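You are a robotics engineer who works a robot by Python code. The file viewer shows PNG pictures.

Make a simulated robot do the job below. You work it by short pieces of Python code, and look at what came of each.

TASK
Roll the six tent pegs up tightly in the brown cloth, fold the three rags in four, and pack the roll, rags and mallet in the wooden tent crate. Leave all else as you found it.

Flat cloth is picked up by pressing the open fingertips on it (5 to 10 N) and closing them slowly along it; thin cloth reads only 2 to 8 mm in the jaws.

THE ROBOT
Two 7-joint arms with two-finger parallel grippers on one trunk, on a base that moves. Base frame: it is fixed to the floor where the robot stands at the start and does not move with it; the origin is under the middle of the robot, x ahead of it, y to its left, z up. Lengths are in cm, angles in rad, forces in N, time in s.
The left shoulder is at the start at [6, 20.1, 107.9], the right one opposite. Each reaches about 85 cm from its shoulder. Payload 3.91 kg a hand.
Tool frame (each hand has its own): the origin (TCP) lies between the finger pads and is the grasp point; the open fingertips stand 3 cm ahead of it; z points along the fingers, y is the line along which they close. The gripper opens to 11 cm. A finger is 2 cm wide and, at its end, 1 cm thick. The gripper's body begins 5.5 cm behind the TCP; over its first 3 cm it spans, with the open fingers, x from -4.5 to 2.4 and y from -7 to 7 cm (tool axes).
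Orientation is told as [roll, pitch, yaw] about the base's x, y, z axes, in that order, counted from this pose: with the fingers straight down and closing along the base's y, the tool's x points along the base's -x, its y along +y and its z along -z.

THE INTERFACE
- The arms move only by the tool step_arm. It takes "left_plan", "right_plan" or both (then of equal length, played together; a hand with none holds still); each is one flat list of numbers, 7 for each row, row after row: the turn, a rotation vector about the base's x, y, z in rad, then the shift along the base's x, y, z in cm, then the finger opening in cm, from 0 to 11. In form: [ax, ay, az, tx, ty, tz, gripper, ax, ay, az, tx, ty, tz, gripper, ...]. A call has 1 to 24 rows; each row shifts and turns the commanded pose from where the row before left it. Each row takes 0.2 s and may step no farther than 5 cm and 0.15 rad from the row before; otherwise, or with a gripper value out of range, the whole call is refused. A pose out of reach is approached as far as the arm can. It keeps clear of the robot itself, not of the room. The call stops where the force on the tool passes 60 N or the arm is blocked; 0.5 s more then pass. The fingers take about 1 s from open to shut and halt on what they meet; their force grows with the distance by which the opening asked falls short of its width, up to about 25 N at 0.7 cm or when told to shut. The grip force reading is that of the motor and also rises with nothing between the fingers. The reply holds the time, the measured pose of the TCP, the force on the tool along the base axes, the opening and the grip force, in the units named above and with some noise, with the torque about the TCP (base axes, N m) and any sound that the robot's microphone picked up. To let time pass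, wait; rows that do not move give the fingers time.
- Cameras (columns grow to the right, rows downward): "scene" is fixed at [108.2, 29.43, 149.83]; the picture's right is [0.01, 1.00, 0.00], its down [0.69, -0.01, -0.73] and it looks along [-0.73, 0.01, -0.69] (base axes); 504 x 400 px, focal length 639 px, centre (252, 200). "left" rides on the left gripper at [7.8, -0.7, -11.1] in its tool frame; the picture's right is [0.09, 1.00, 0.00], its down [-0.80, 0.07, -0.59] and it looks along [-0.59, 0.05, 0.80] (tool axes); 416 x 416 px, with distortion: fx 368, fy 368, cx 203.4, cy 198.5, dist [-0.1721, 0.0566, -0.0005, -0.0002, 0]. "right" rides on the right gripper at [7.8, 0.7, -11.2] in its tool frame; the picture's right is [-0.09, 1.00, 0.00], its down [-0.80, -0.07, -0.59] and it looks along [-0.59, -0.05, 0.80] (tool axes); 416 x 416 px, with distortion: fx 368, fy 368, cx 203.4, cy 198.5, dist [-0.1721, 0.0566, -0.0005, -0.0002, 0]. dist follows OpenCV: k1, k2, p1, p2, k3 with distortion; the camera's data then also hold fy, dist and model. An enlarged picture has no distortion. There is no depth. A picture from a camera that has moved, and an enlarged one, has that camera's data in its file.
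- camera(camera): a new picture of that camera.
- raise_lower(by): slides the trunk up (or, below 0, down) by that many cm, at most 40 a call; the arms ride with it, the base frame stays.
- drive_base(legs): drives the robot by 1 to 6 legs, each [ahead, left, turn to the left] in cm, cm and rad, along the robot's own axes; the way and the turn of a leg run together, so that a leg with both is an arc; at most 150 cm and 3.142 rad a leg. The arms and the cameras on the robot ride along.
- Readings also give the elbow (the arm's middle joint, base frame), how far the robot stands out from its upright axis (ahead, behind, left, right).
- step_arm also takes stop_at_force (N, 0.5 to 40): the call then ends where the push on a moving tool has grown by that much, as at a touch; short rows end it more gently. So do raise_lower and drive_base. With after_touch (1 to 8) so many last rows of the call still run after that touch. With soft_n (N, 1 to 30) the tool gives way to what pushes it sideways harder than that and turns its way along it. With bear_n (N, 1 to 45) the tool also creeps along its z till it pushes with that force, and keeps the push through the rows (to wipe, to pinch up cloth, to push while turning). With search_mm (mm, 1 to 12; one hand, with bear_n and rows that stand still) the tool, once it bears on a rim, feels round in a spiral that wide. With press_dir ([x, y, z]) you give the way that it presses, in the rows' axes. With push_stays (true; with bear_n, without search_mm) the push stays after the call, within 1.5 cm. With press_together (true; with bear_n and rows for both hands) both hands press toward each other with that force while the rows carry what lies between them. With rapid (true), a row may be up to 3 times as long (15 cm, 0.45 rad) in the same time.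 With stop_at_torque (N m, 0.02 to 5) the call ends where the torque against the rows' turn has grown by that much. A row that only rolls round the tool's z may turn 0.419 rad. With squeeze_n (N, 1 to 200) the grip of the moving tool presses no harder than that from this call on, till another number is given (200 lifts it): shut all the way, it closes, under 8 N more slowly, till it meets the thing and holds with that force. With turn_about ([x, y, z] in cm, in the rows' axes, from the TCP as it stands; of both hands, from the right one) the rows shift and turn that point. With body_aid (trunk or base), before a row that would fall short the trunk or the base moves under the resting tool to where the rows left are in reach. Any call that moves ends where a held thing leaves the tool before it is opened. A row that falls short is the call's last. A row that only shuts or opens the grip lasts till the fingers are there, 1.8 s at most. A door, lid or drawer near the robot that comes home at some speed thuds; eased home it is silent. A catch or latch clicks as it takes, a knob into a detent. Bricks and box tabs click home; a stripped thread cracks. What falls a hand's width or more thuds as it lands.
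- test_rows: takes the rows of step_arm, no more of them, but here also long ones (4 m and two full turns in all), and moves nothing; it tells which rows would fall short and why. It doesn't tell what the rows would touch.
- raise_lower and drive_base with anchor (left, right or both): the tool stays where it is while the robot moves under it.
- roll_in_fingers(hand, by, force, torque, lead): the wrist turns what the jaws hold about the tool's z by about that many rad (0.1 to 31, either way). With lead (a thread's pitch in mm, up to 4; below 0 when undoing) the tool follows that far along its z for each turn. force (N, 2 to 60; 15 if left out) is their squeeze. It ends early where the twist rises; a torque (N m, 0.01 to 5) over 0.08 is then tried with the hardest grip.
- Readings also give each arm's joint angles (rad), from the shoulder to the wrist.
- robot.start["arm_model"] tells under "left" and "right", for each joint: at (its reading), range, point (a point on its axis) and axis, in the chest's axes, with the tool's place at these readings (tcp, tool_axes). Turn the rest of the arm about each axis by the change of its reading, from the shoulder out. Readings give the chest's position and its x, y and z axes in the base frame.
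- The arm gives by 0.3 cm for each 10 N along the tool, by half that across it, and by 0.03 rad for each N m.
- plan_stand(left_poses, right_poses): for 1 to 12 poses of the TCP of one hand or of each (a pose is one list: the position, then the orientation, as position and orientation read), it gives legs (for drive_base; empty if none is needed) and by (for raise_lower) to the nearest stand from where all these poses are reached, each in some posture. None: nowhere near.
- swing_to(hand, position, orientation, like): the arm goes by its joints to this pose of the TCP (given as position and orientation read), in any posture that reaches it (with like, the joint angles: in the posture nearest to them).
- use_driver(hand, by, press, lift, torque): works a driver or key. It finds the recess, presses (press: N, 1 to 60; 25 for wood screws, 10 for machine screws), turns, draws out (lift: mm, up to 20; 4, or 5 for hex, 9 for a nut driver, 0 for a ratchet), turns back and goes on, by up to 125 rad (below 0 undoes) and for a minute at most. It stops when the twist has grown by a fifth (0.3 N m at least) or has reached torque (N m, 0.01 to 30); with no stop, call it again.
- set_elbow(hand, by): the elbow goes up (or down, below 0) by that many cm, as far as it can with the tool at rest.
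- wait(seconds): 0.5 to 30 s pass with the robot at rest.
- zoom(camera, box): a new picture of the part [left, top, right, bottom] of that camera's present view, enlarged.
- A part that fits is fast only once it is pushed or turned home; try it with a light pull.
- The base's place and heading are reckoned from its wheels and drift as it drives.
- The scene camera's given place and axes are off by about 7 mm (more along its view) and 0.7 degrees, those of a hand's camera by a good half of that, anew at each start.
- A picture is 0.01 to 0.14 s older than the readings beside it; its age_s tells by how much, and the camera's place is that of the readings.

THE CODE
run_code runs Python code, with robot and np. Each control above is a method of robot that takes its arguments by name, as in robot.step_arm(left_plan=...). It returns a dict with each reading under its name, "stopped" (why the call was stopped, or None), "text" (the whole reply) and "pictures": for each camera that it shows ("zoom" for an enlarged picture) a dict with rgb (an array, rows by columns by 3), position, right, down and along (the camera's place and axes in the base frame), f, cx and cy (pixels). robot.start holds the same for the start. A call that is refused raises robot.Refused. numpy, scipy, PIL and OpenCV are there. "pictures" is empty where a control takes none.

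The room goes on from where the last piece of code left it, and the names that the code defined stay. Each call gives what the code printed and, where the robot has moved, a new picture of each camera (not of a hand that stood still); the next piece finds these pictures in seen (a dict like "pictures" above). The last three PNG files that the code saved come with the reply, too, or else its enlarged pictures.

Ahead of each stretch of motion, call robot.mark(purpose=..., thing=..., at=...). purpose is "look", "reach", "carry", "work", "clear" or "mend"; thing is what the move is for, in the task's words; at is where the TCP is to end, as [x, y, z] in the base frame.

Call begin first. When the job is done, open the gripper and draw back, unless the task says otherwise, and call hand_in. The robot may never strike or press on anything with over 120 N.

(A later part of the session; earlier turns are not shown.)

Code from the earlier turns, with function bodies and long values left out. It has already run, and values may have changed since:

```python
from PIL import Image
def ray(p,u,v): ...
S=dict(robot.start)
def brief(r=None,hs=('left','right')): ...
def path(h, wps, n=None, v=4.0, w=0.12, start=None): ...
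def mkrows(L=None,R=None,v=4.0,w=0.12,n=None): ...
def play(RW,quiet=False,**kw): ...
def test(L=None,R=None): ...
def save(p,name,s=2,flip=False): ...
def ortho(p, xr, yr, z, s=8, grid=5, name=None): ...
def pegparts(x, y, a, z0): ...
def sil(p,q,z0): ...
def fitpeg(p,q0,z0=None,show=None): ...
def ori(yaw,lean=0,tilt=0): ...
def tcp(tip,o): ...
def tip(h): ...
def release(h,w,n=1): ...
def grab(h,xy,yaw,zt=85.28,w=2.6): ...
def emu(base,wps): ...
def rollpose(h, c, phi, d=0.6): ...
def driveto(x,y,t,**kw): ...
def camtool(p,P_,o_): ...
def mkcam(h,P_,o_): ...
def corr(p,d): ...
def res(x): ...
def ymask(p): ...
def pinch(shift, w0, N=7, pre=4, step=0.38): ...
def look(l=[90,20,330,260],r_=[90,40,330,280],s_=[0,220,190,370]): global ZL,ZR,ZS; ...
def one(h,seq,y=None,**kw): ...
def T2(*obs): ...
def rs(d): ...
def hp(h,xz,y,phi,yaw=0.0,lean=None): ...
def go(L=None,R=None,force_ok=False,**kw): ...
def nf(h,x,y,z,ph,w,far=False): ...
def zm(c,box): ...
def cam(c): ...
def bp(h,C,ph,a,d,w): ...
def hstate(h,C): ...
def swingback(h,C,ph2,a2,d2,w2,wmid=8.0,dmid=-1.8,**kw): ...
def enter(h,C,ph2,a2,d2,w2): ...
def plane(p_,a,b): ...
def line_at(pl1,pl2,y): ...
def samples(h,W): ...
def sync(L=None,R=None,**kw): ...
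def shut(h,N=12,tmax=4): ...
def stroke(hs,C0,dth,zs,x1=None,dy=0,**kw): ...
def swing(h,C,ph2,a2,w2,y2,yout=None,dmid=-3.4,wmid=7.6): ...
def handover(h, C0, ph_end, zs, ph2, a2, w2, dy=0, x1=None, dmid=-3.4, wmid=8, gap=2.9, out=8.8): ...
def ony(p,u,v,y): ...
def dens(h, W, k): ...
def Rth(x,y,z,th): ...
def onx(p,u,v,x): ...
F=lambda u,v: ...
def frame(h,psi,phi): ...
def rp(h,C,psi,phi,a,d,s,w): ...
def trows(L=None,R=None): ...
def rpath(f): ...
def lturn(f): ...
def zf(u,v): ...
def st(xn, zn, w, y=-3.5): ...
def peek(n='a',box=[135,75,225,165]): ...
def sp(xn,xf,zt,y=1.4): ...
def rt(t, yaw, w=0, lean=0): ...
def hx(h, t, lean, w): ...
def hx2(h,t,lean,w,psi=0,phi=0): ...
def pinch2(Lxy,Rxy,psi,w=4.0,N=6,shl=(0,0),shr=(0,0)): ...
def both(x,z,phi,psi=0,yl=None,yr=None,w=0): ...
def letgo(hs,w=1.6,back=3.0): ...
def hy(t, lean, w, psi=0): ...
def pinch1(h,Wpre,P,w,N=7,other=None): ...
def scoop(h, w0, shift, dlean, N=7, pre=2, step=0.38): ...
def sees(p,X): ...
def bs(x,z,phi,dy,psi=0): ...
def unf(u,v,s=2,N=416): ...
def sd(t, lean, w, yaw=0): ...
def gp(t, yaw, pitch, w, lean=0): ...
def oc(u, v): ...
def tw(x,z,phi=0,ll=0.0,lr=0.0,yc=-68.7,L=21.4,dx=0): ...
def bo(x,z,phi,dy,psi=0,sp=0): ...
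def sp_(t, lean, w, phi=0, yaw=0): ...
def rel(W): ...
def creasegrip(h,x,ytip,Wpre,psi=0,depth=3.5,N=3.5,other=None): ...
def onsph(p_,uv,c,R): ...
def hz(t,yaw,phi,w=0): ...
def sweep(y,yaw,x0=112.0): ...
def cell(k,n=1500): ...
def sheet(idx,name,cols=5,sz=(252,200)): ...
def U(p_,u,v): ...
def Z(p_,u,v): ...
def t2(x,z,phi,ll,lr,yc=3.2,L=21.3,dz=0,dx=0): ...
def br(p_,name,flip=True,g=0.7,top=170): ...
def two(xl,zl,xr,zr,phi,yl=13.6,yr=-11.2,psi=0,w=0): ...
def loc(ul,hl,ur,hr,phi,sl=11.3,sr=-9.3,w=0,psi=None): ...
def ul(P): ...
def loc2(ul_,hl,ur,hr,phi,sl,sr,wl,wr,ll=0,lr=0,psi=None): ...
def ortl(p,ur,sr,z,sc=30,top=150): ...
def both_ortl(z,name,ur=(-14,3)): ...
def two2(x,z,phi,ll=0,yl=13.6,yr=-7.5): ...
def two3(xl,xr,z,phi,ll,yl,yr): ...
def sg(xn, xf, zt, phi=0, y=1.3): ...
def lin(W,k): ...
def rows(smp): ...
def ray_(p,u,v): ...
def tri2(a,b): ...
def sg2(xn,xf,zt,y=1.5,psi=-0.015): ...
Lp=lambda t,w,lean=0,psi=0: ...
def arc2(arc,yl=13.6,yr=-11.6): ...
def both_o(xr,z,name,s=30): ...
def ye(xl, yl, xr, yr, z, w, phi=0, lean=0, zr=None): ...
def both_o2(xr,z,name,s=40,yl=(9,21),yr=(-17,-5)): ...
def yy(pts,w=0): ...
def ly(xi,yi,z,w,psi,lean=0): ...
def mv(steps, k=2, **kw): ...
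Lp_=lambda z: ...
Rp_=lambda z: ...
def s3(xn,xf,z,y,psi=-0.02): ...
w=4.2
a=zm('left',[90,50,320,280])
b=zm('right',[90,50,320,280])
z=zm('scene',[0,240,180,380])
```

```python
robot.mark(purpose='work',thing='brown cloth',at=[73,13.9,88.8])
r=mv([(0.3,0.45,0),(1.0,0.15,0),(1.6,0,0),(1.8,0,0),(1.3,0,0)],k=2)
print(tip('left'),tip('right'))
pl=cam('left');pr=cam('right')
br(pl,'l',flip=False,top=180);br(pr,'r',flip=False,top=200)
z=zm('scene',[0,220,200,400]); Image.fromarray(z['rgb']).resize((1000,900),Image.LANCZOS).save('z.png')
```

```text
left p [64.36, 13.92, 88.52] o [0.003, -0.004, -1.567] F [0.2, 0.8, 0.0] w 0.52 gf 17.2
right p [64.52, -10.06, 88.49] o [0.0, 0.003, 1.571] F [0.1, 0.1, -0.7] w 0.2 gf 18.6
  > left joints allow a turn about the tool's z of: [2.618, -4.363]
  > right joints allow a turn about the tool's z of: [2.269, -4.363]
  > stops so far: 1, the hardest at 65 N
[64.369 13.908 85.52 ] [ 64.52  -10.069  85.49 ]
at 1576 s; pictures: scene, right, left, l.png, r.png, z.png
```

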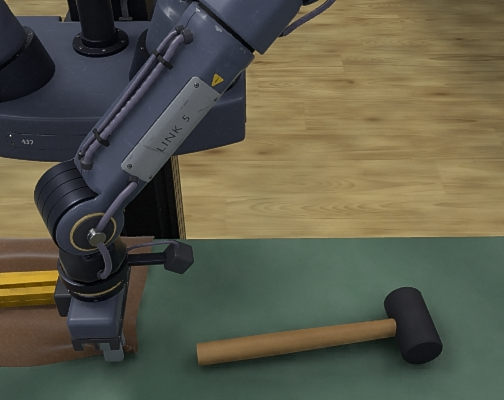

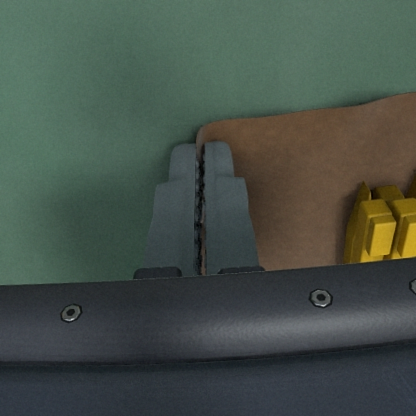

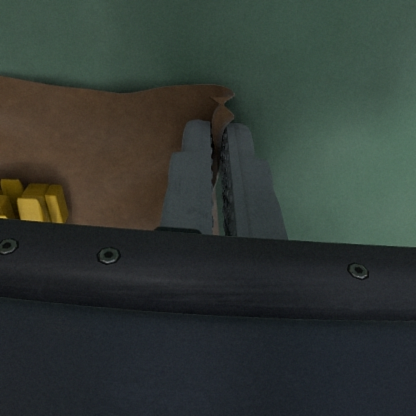

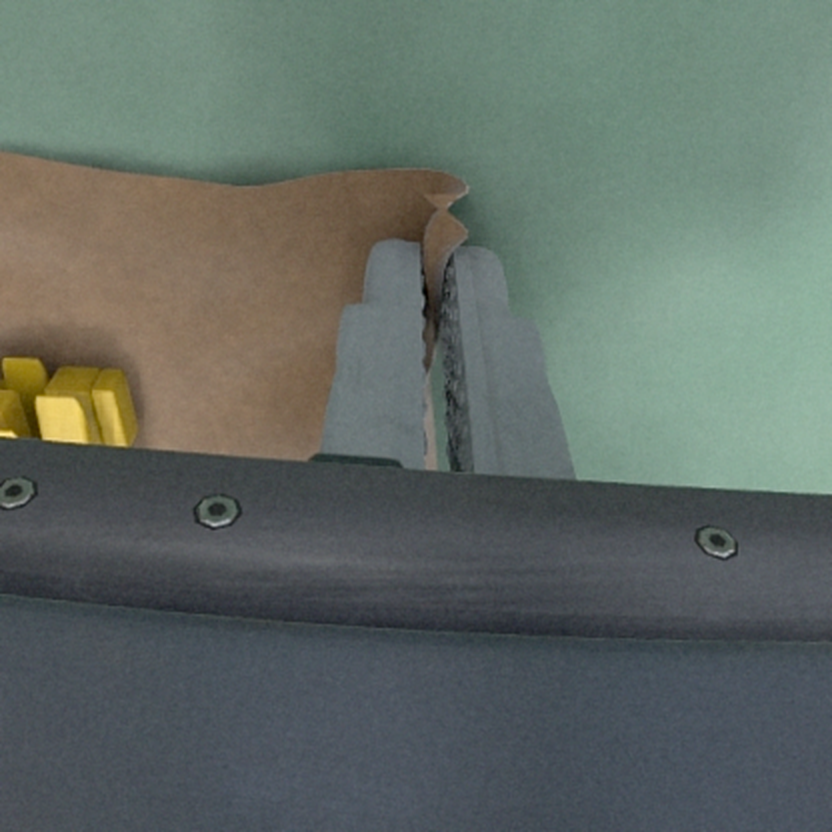

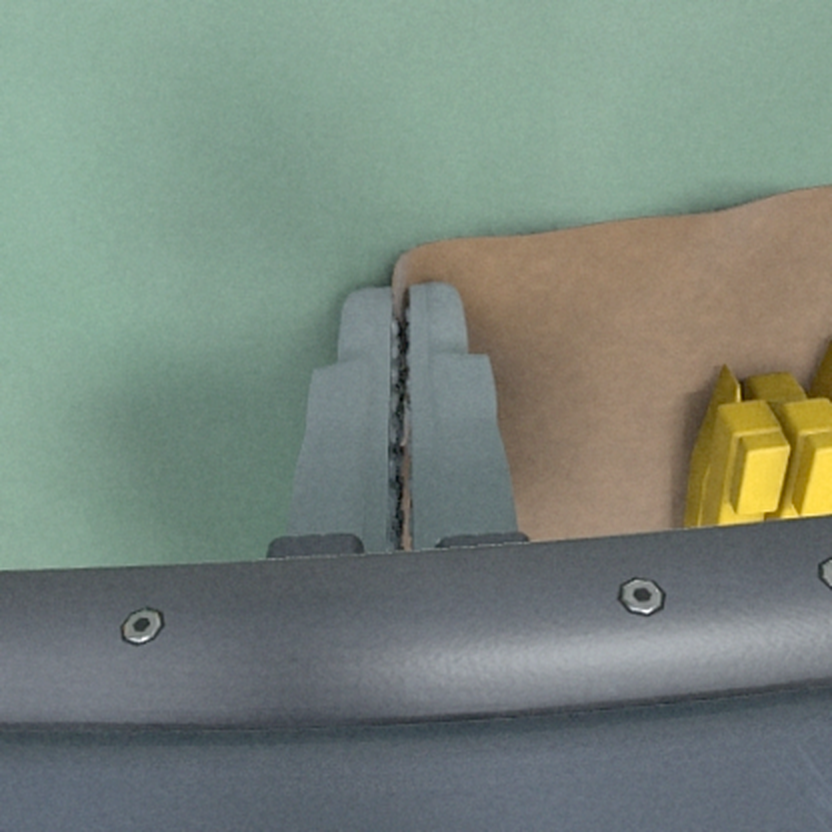

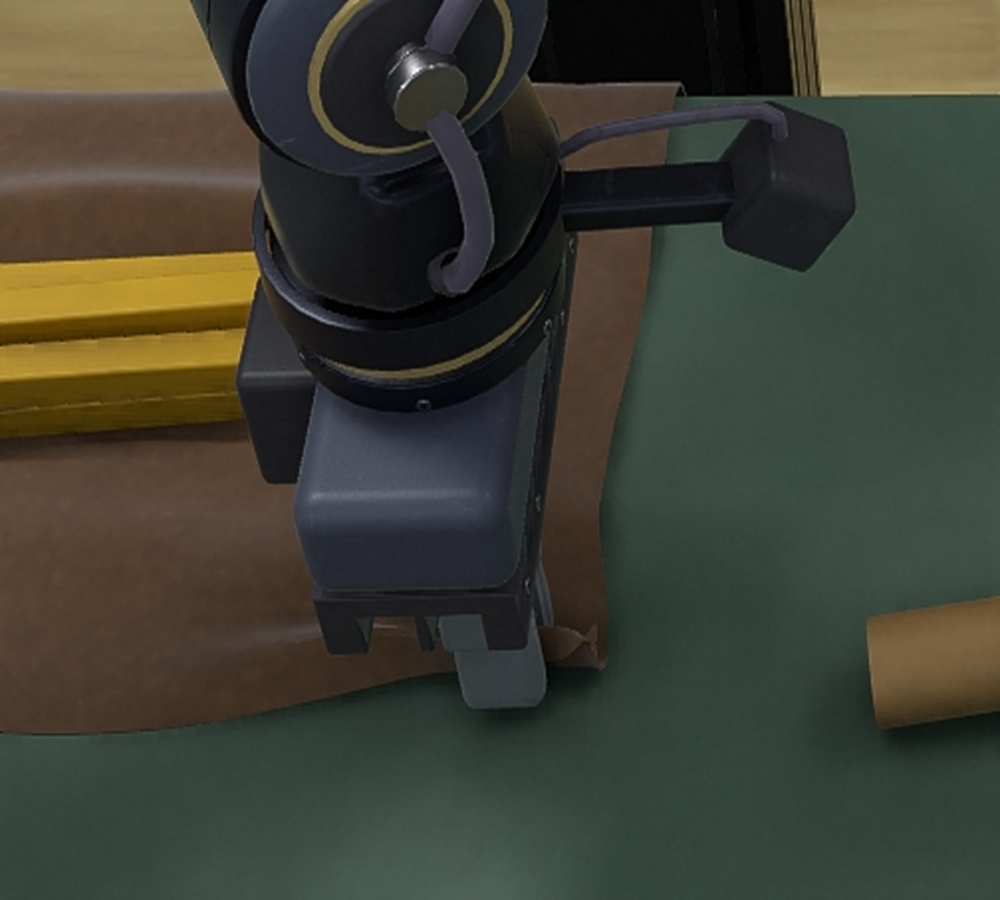

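```python
WL,WR=[],[]
for xl,xr in [(65.2,65.2),(67.2,67.1),(69.4,69.2),(71.6,71.3),(73.4,73.0),(74.3,73.9)]:
    a,b=two(xl,85.55,xr,85.55,0,13.9,-10.05);WL.append(a);WR.append(b)
r=play({'left':dens('left',WL,2),'right':dens('right',WR,2)})
print(tip('left'),tip('right'))
pl=cam('left');pr=cam('right')
both_o((60,78),85.3,'o')
br(pr,'r',flip=False,top=200)
z=zm('scene',[0,200,200,400]); Image.fromarray(z['rgb']).resize((1000,1000),Image.LANCZOS).save('z.png')
```

```text
left p [74.29, 13.93, 88.6] o [0.0, 0.005, -1.576] F [0.4, 0.7, 0.1] w 0.52 gf 17.6
right p [73.94, -9.97, 88.62] o [0.0, -0.005, 1.571] F [0.1, -0.1, -0.7] w 0.2 gf 19.1
  > left joints allow a turn about the tool's z of: [2.269, -4.538]
  > right joints allow a turn about the tool's z of: [1.92, -4.363]
  > stops so far: 1, the hardest at 65 N
[74.29  13.945 85.6  ] [73.94  -9.955 85.62 ]
at 1579 s; pictures: scene, right, left, o.png, r.png, z.png
```

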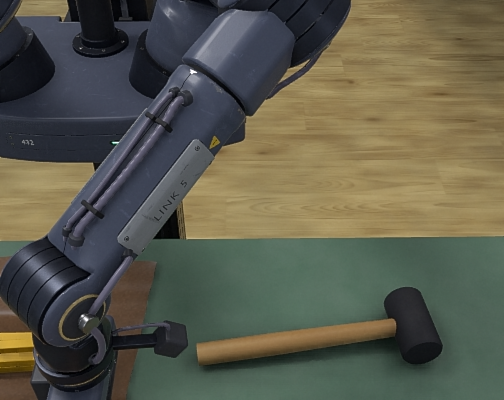

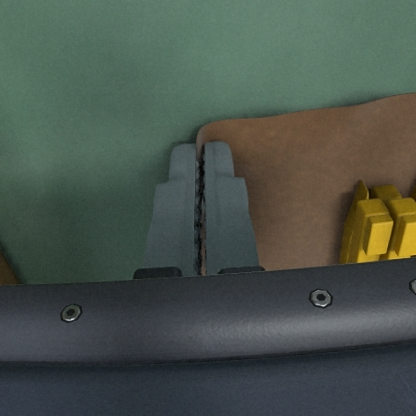

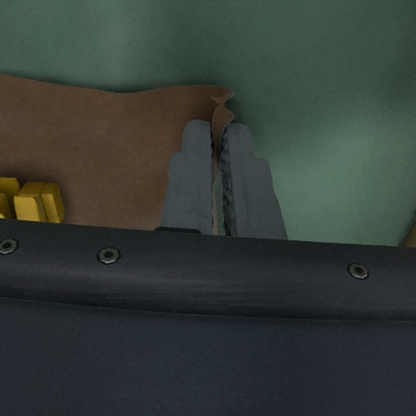

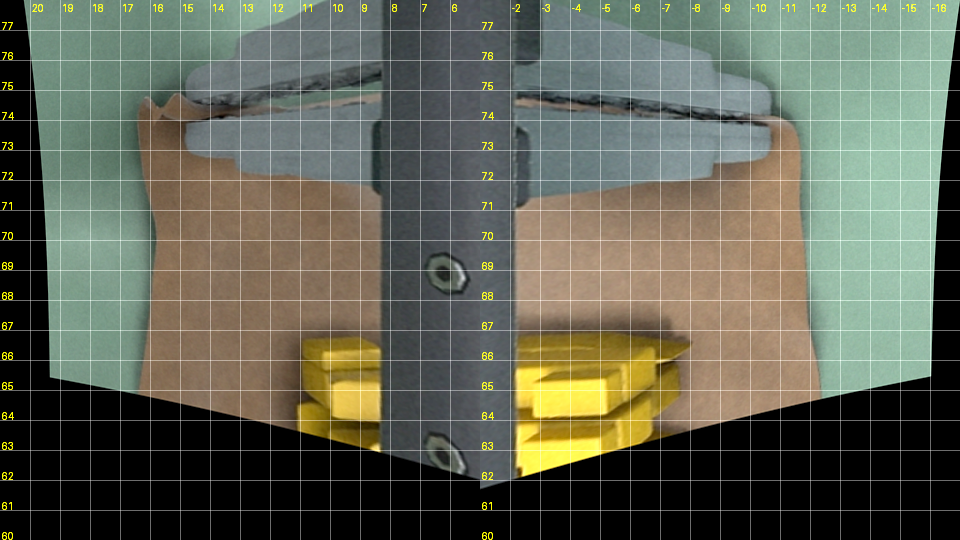

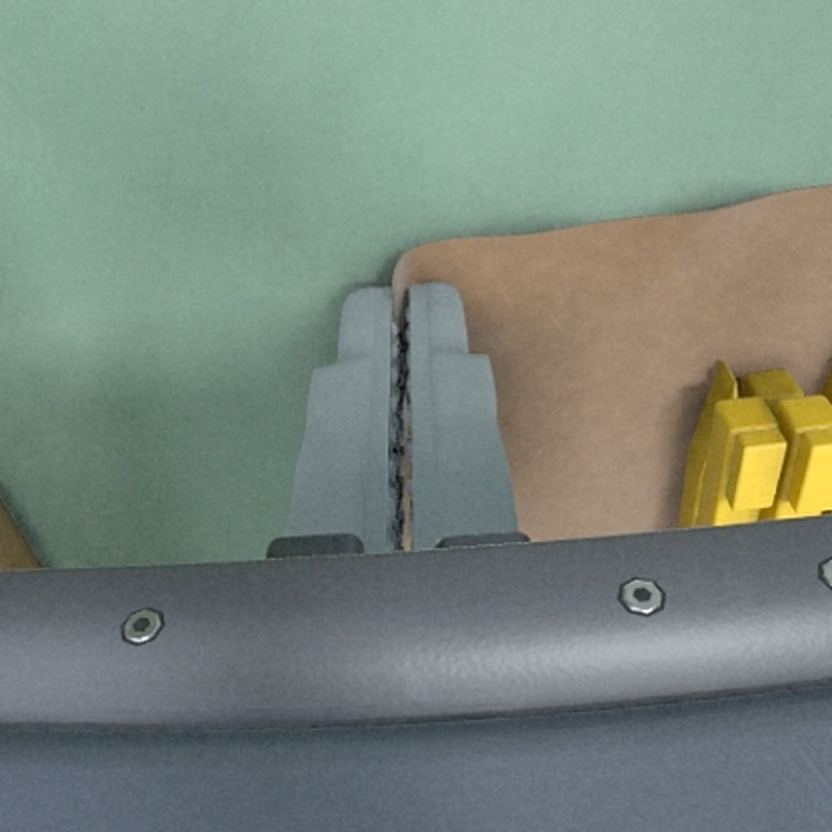

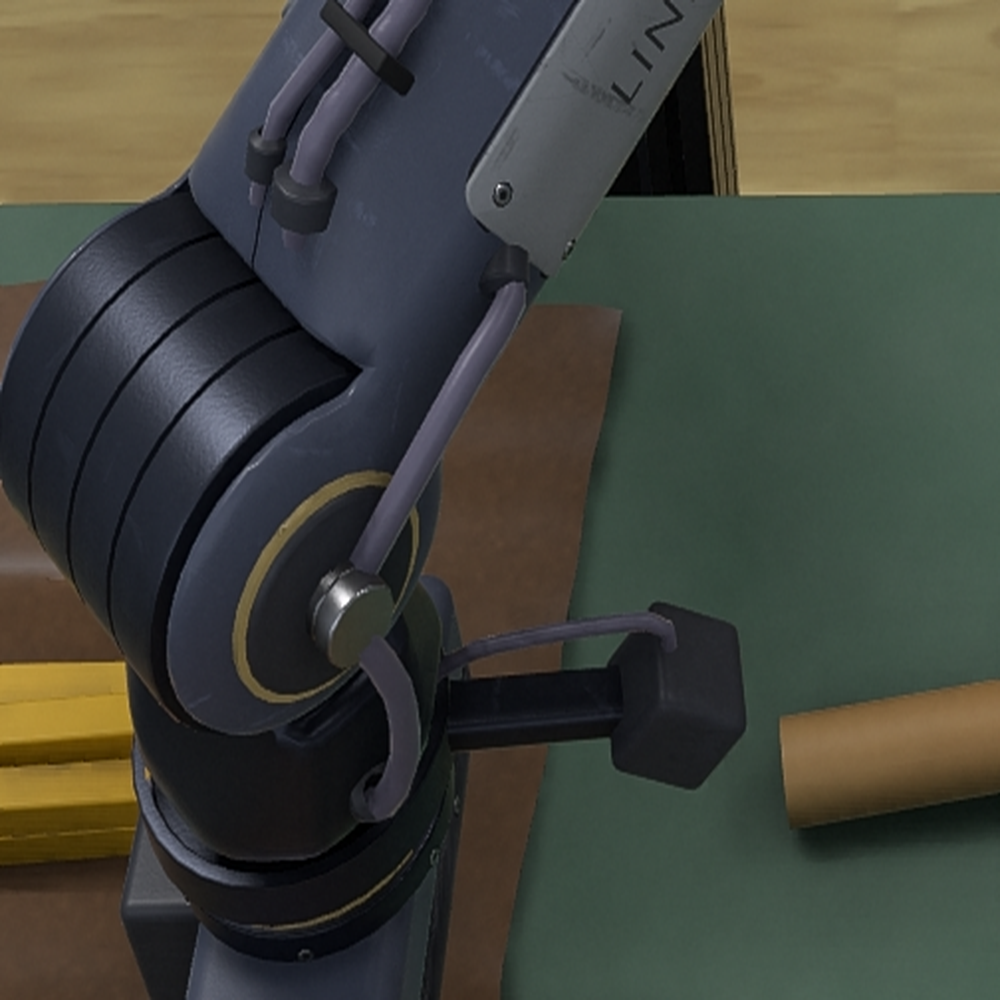

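```python
robot.mark(purpose='work',thing='brown cloth',at=[64,13.9,94.5])
A=[(73.8,86.6,73.5,86.5,-0.03),(72.95,88.1,72.7,87.9,-0.12),(71.1,90.5,71.05,90.0,-0.3),(68.5,91.9,68.6,91.3,-0.5),(66.2,92.2,66.9,91.6,-0.7)]
WL,WR=[],[]
for xl,zl,xr,zr,ph in A:
    a,b=two(xl,zl,xr,zr,ph,13.9,-10.0);WL.append(a);WR.append(b)
r=play({'left':dens('left',WL,3),'right':dens('right',WR,3)})
print(tip('left'),tip('right'))
pl=cam('left');pr=cam('right')
br(pl,'l',flip=False,top=180);br(pr,'r',flip=False,top=200)
z=zm('scene',[0,220,180,400]); Image.fromarray(z['rgb']).resize((900,900),Image.LANCZOS).save('z.png')
```

```text
left p [64.34, 13.87, 94.52] o [0.696, -0.003, -1.574] F [2.7, 0.3, -1.1] w 0.23 gf 10.0
right p [64.9, -9.97, 93.89] o [-0.702, 0.002, 1.571] F [0.5, 0.2, -0.7] w 0.2 gf 18.6
  > left joints allow a turn about the tool's z of: [1.745, -3.491]
  > right joints allow a turn about the tool's z of: [6.283, -3.316]
  > stops so far: 1, the hardest at 65 N
[66.263 13.857 92.218] [66.837 -9.974 91.599]
at 1583 s; pictures: scene, right, left, l.png, r.png, z.png
```

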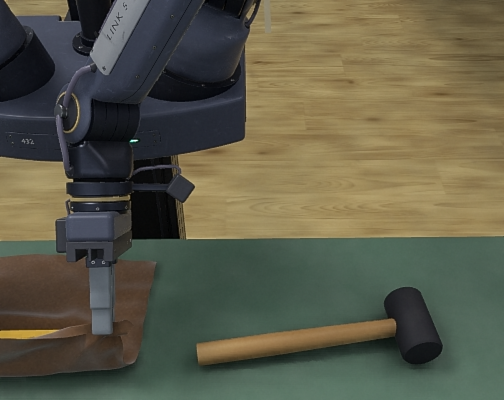

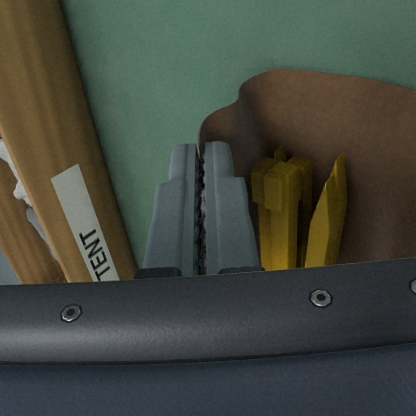

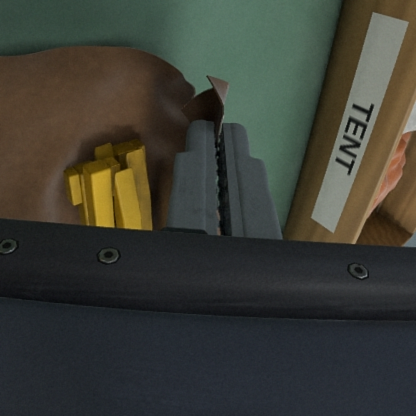

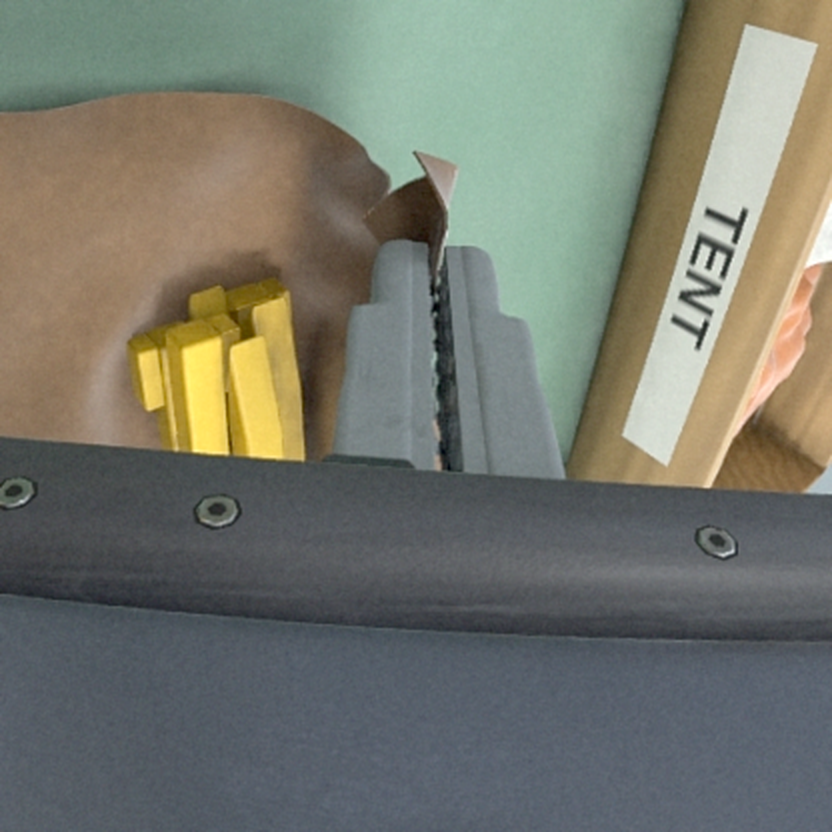

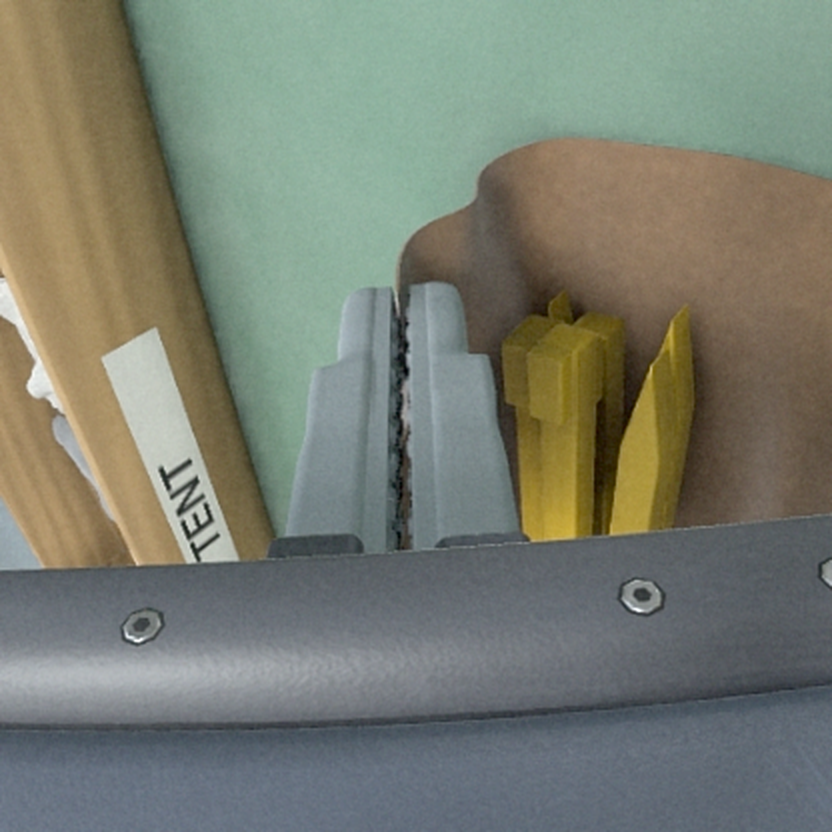

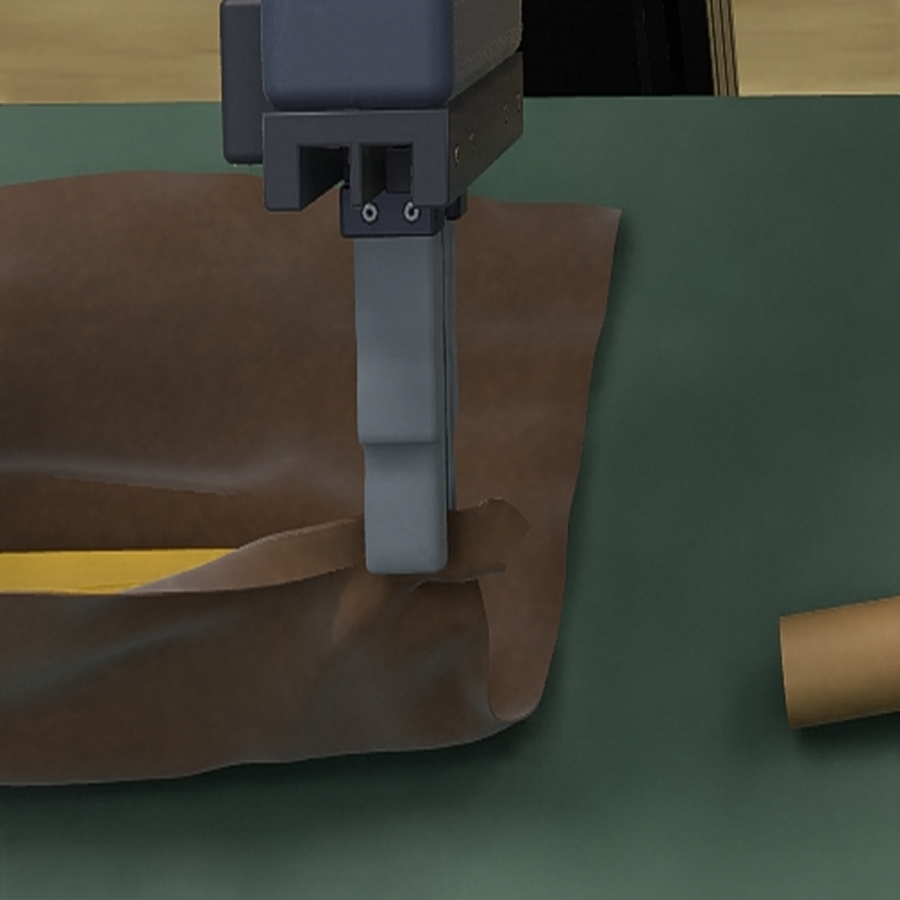

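```python
a=zm('left',[40,110,190,260]); br(a,'l',flip=False,top=200)
b=zm('right',[225,125,375,275]); br(b,'r',flip=False,top=150)
print(S['left_grasp_force'],S['right_grasp_force'])
print(pl['position'],pr['position'])
```

```text
10.0 18.6
[ 56.214  21.425 102.488] [ 57.294 -18.189 101.684]
at 1583 s; pictures: l.png, r.png
```

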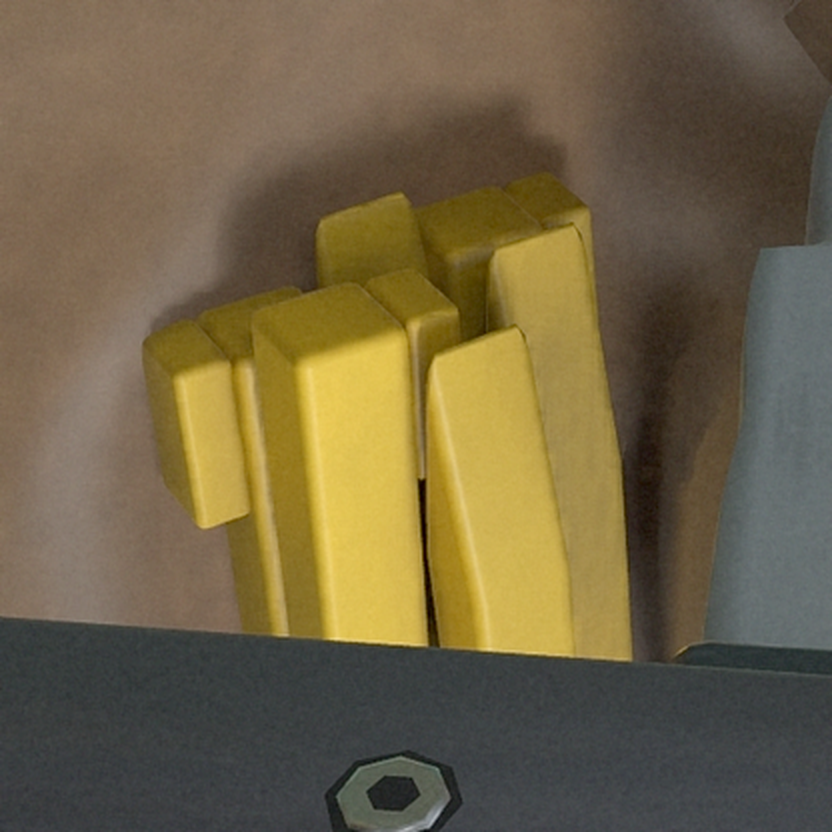

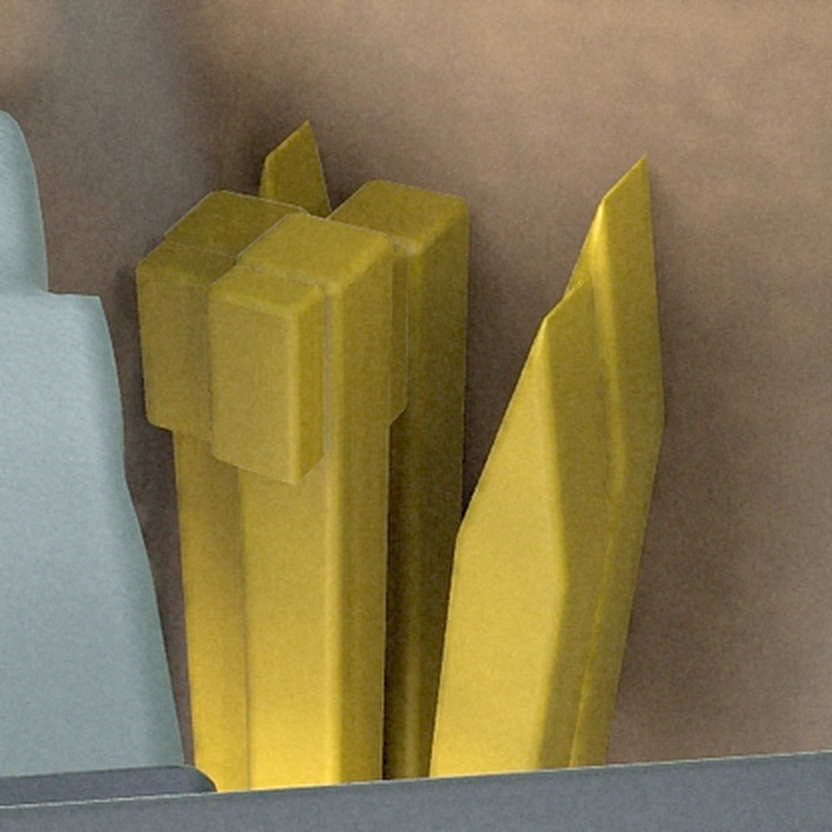

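```python
def onz(p_,u,v,z,sz=832):
    k=p_['rgb'].shape[1]/sz
    o,d=U(p_,u*k,v*k)
    return o+d*(z-o[2])/d[2]
try:
    print('R near-bottom tip',onz(b,645,158,85.2),'near shoulder',onz(b,663,420,85.2),'mid bottom near corner',onz(b,468,197,85.2),'far tip',onz(b,308,121,85.2))
    print('R top near tip',onz(b,548,315,87.55),onz(b,568,580,87.55))
    print('L near lug',onz(a,143,338,85.2),'far lug',onz(a,552,173,85.2),'top near corner',onz(a,298,363,87.55))
except Exception as e: print(e)
```

```text
too many values to unpack (expected 2)
at 1583 s; pictures: none, as the robot has not moved
```

```python
def onz(p_,u,v,z,sz=832):
    k=p_['rgb'].shape[1]/sz
    o,d=ray(p_,u*k,v*k)
    return np.round(o+d*(z-o[2])/d[2],2)
def rz(p_,u,v,sz=832):
    k=p_['rgb'].shape[1]/sz
    return (p_,u*k,v*k)
print('R near-bottom tip',onz(b,645,158,85.2),'near shoulder',onz(b,663,420,85.2),'mid bottom near corner',onz(b,468,197,85.2),'far tip',onz(b,308,121,85.2))
print('R top near tip',onz(b,548,315,87.55),onz(b,568,580,87.55))
print('L near lug',onz(a,143,338,85.2),'far lug',onz(a,552,173,85.2),'top near corner',onz(a,298,363,87.55))
```

```text
R near-bottom tip [62.87 -8.51 85.2 ] near shoulder [62.27 -5.63 85.2 ] mid bottom near corner [64.59 -7.55 85.2 ] far tip [66.47 -7.91 85.2 ]
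R top near tip [62.7  -8.12 87.55] [62.16 -5.24 87.55]
L near lug [61.58 10.12 85.2 ] far lug [66.38 10.72 85.2 ] top near corner [62.22 10.92 87.55]
at 1583 s; pictures: none, as the robot has not moved
```

```python
A=[(64.1,91.6,65.2,91.2,-0.87),(62.5,90.2,63.9,90.2,-1.0)]
WL,WR=[],[]
for xl,zl,xr,zr,ph in A:
    a,b=two(xl,zl,xr,zr,ph,13.9,-10.0);WL.append(a);WR.append(b)
r=play({'left':dens('left',WL,3),'right':dens('right',WR,3)})
print(tip('left'),tip('right'))
pl=cam('left');pr=cam('right')
a=zm('left',[70,30,320,280]); br(a,'l',flip=False,top=200)
b=zm('right',[100,40,350,290]); br(b,'r',flip=False,top=170)
z=zm('scene',[0,240,160,400]); Image.fromarray(z['rgb']).resize((900,900),Image.LANCZOS).save('z.png')
```

```text
left p [59.96, 13.9, 91.7] o [1.007, -0.005, -1.567] F [3.6, 0.0, -1.5] w 0.23 gf 9.3
right p [61.42, -9.94, 91.81] o [-1.003, -0.003, 1.569] F [0.9, -0.1, -0.4] w 0.2 gf 18.7
  > left joints allow a turn about the tool's z of: [0.175, -2.443]
  > right joints allow a turn about the tool's z of: [6.283, -0.698]
  > stops so far: 1, the hardest at 65 N
[62.496 13.902 90.097] [63.949 -9.94  90.197]
at 1584 s; pictures: scene, right, left, l.png, r.png, z.png
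```

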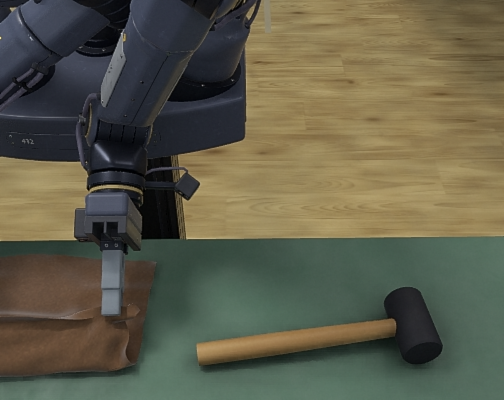

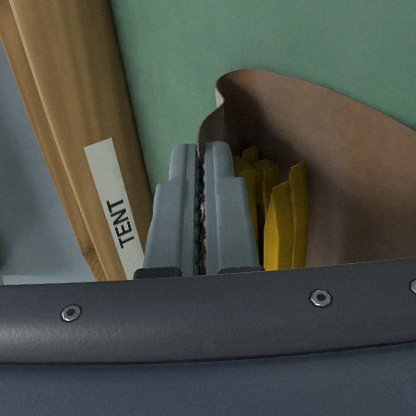

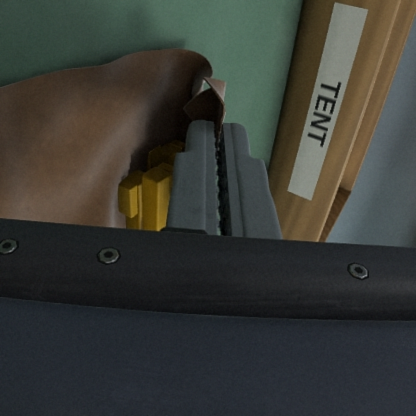

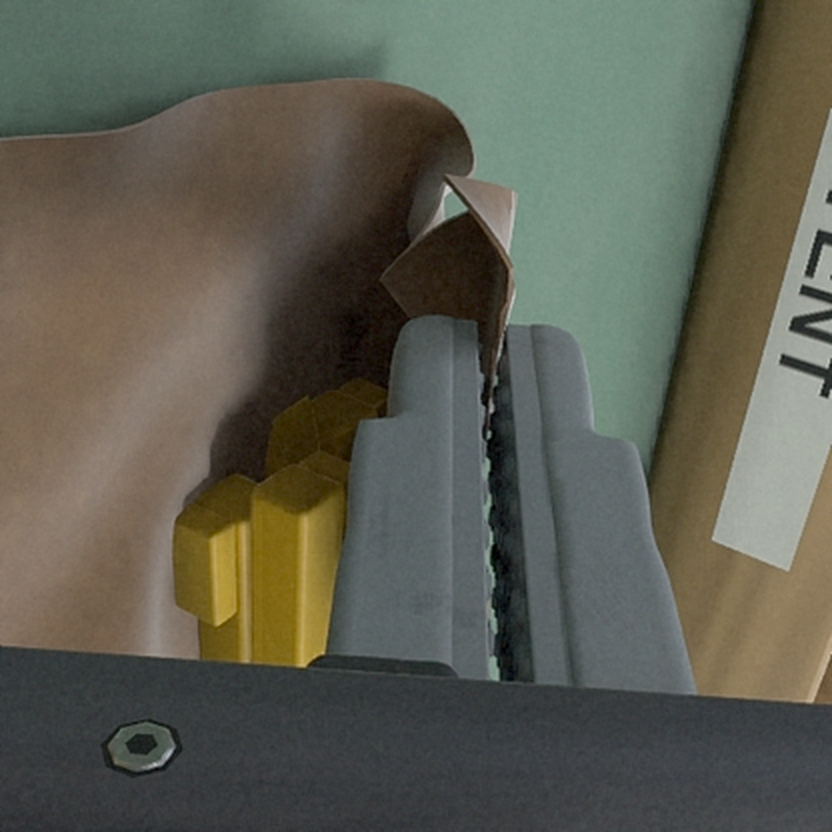

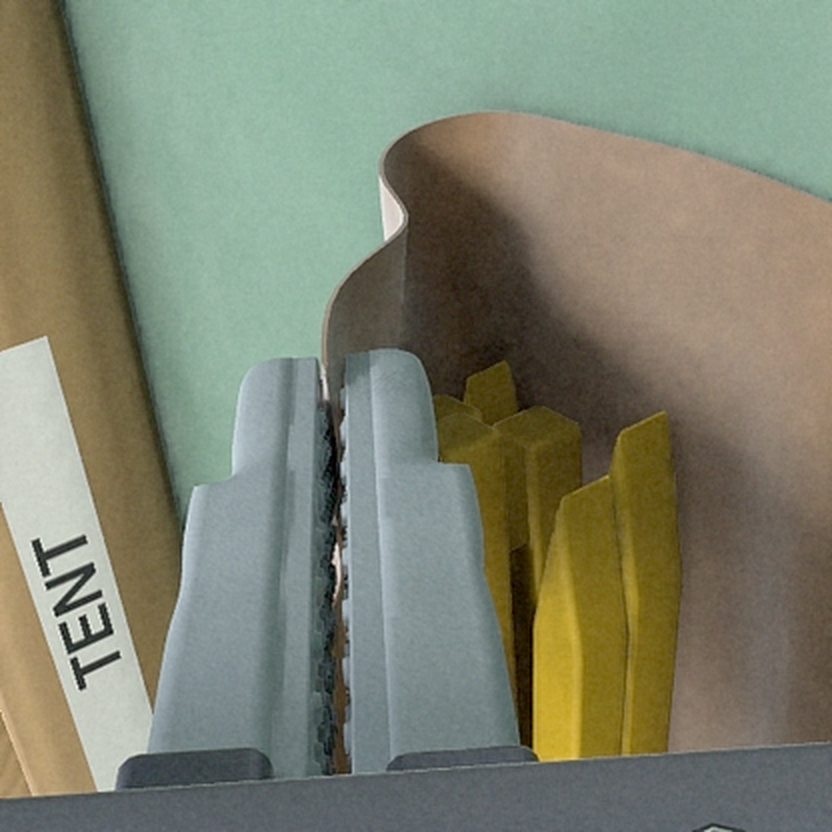

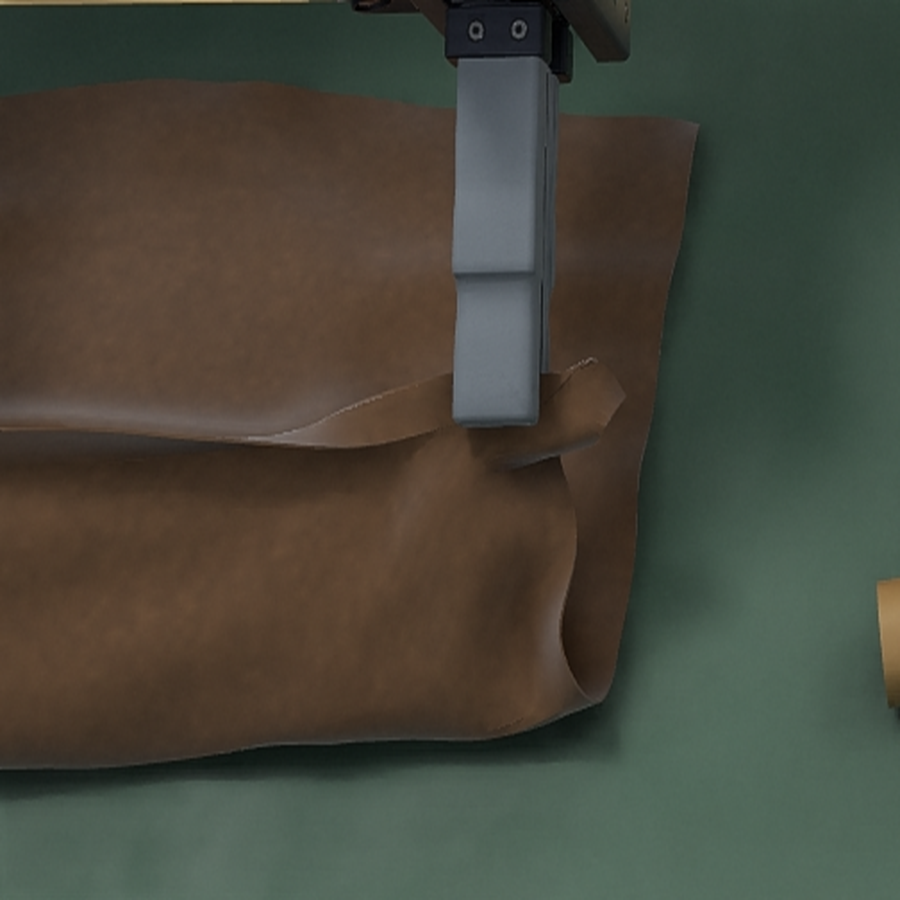

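```python
A=[(61.6,89.2,63.1,89.4,-1.06),(61.0,88.2,62.5,88.6,-1.1)]
WL,WR=[],[]
for xl,zl,xr,zr,ph in A:
    a,b=two(xl,zl,xr,zr,ph,13.9,-10.0);WL.append(a);WR.append(b)
t=test(WL,WR)
if 'every row is in reach' in t['text']:
    r=play({'left':dens('left',WL,3),'right':dens('right',WR,3)})
    print(tip('left'),tip('right'))
    pl=cam('left');pr=cam('right')
    a=zm('left',[70,30,320,280]); br(a,'l',flip=False,top=200)
    b=zm('right',[100,40,350,290]); br(b,'r',flip=False,top=170)
    z=zm('scene',[0,240,160,400]); Image.fromarray(z['rgb']).resize((900,900),Image.LANCZOS).save('z.png')
```

```text
every row is in reach
left p [58.34, 13.87, 89.67] o [1.096, 0.002, -1.573] F [3.8, -0.1, -1.6] w 0.23 gf 9.6
right p [59.86, -10.09, 90.03] o [-1.098, 0.002, 1.571] F [0.4, 0.2, 0.0] w 0.2 gf 18.8
  > left joints allow a turn about the tool's z of: [0.0, -2.094]
  > right joints allow a turn about the tool's z of: [6.283, 0.0]
  > stops so far: 1, the hardest at 65 N
[61.008 13.867 88.299] [ 62.531 -10.092  88.664]
at 1586 s; pictures: scene, right, left, l.png, r.png, z.png
```

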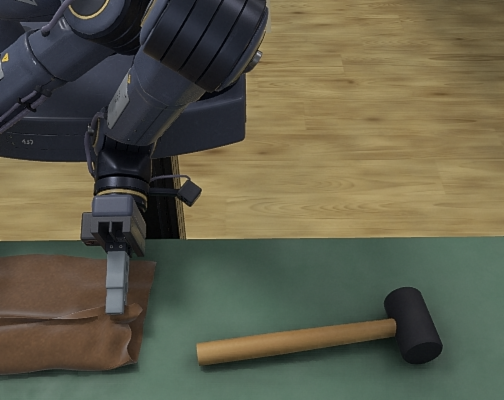

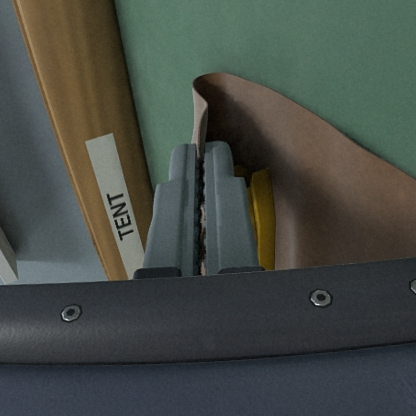

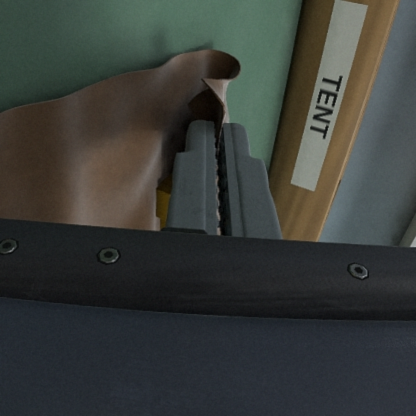

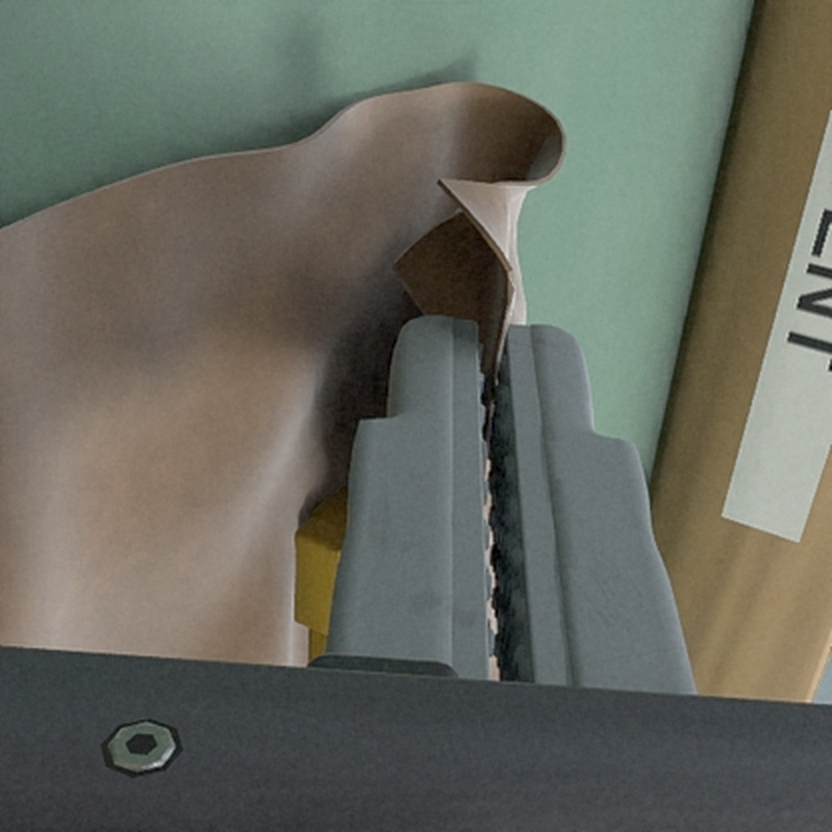

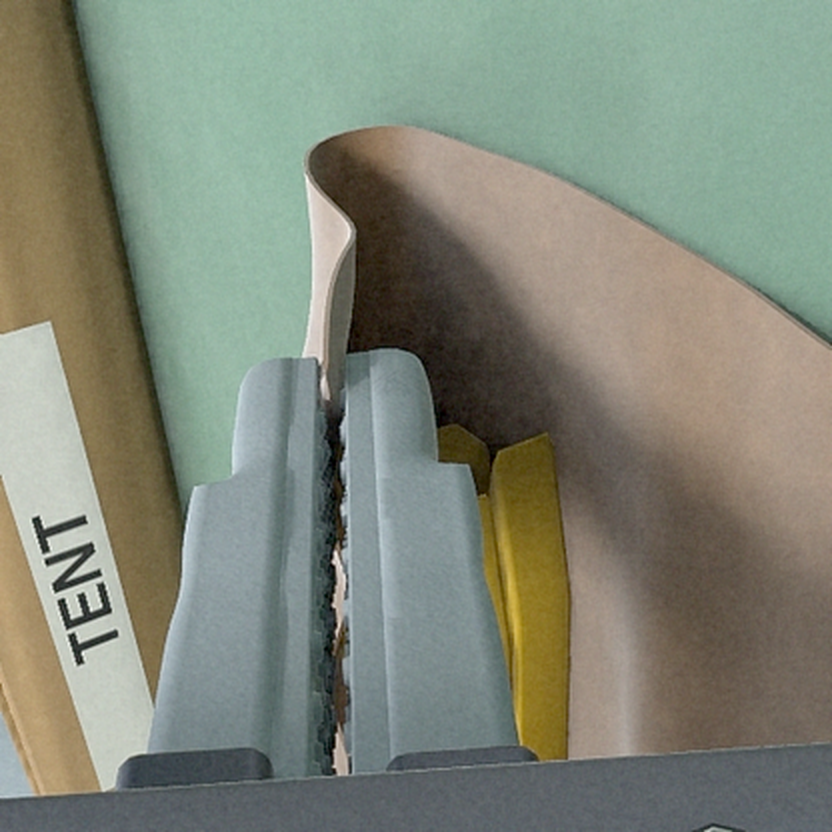

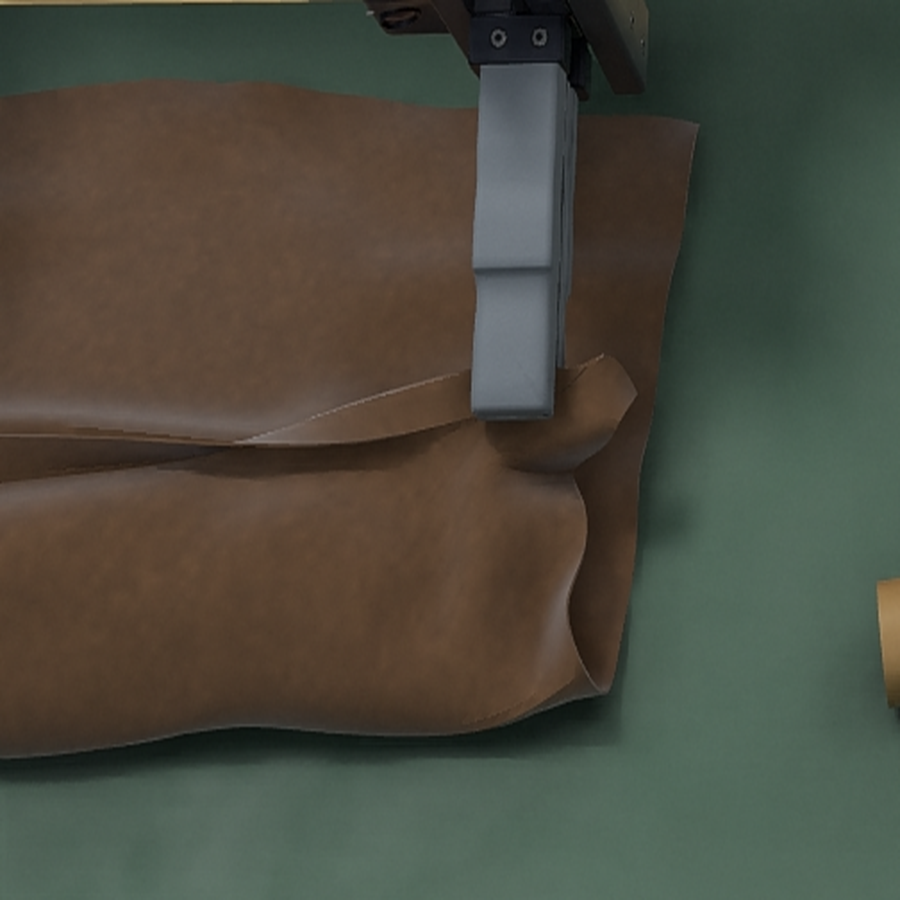

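```python
a,b=two(60.6,87.5,62.0,87.9,-1.1,14.3,-10.45)
t=test([a],[b])
if 'every row is in reach' in t['text']:
    r=play({'left':dens('left',[a],4),'right':dens('right',[b],4)})
    print(tip('left'),tip('right'))
    pl=cam('left');pr=cam('right')
    a=zm('left',[70,30,320,280]); br(a,'l',flip=False,top=200)
    b=zm('right',[100,40,350,290]); br(b,'r',flip=False,top=170)
    z=zm('scene',[0,240,160,400]); Image.fromarray(z['rgb']).resize((900,900),Image.LANCZOS).save('z.png')
```

```text
every row is in reach
left p [57.97, 14.32, 88.86] o [1.096, 0.002, -1.574] F [3.8, -1.8, -1.6] w 0.23 gf 9.6
right p [59.32, -10.38, 89.26] o [-1.096, 0.002, 1.571] F [0.4, 1.5, 0.0] w 0.2 gf 18.9
  > left joints allow a turn about the tool's z of: [0.0, -1.92]
  > right joints allow a turn about the tool's z of: [6.283, -0.524]
  > stops so far: 1, the hardest at 65 N
[60.638 14.314 87.489] [ 61.988 -10.382  87.889]
at 1587 s; pictures: scene, right, left, l.png, r.png, z.png
```

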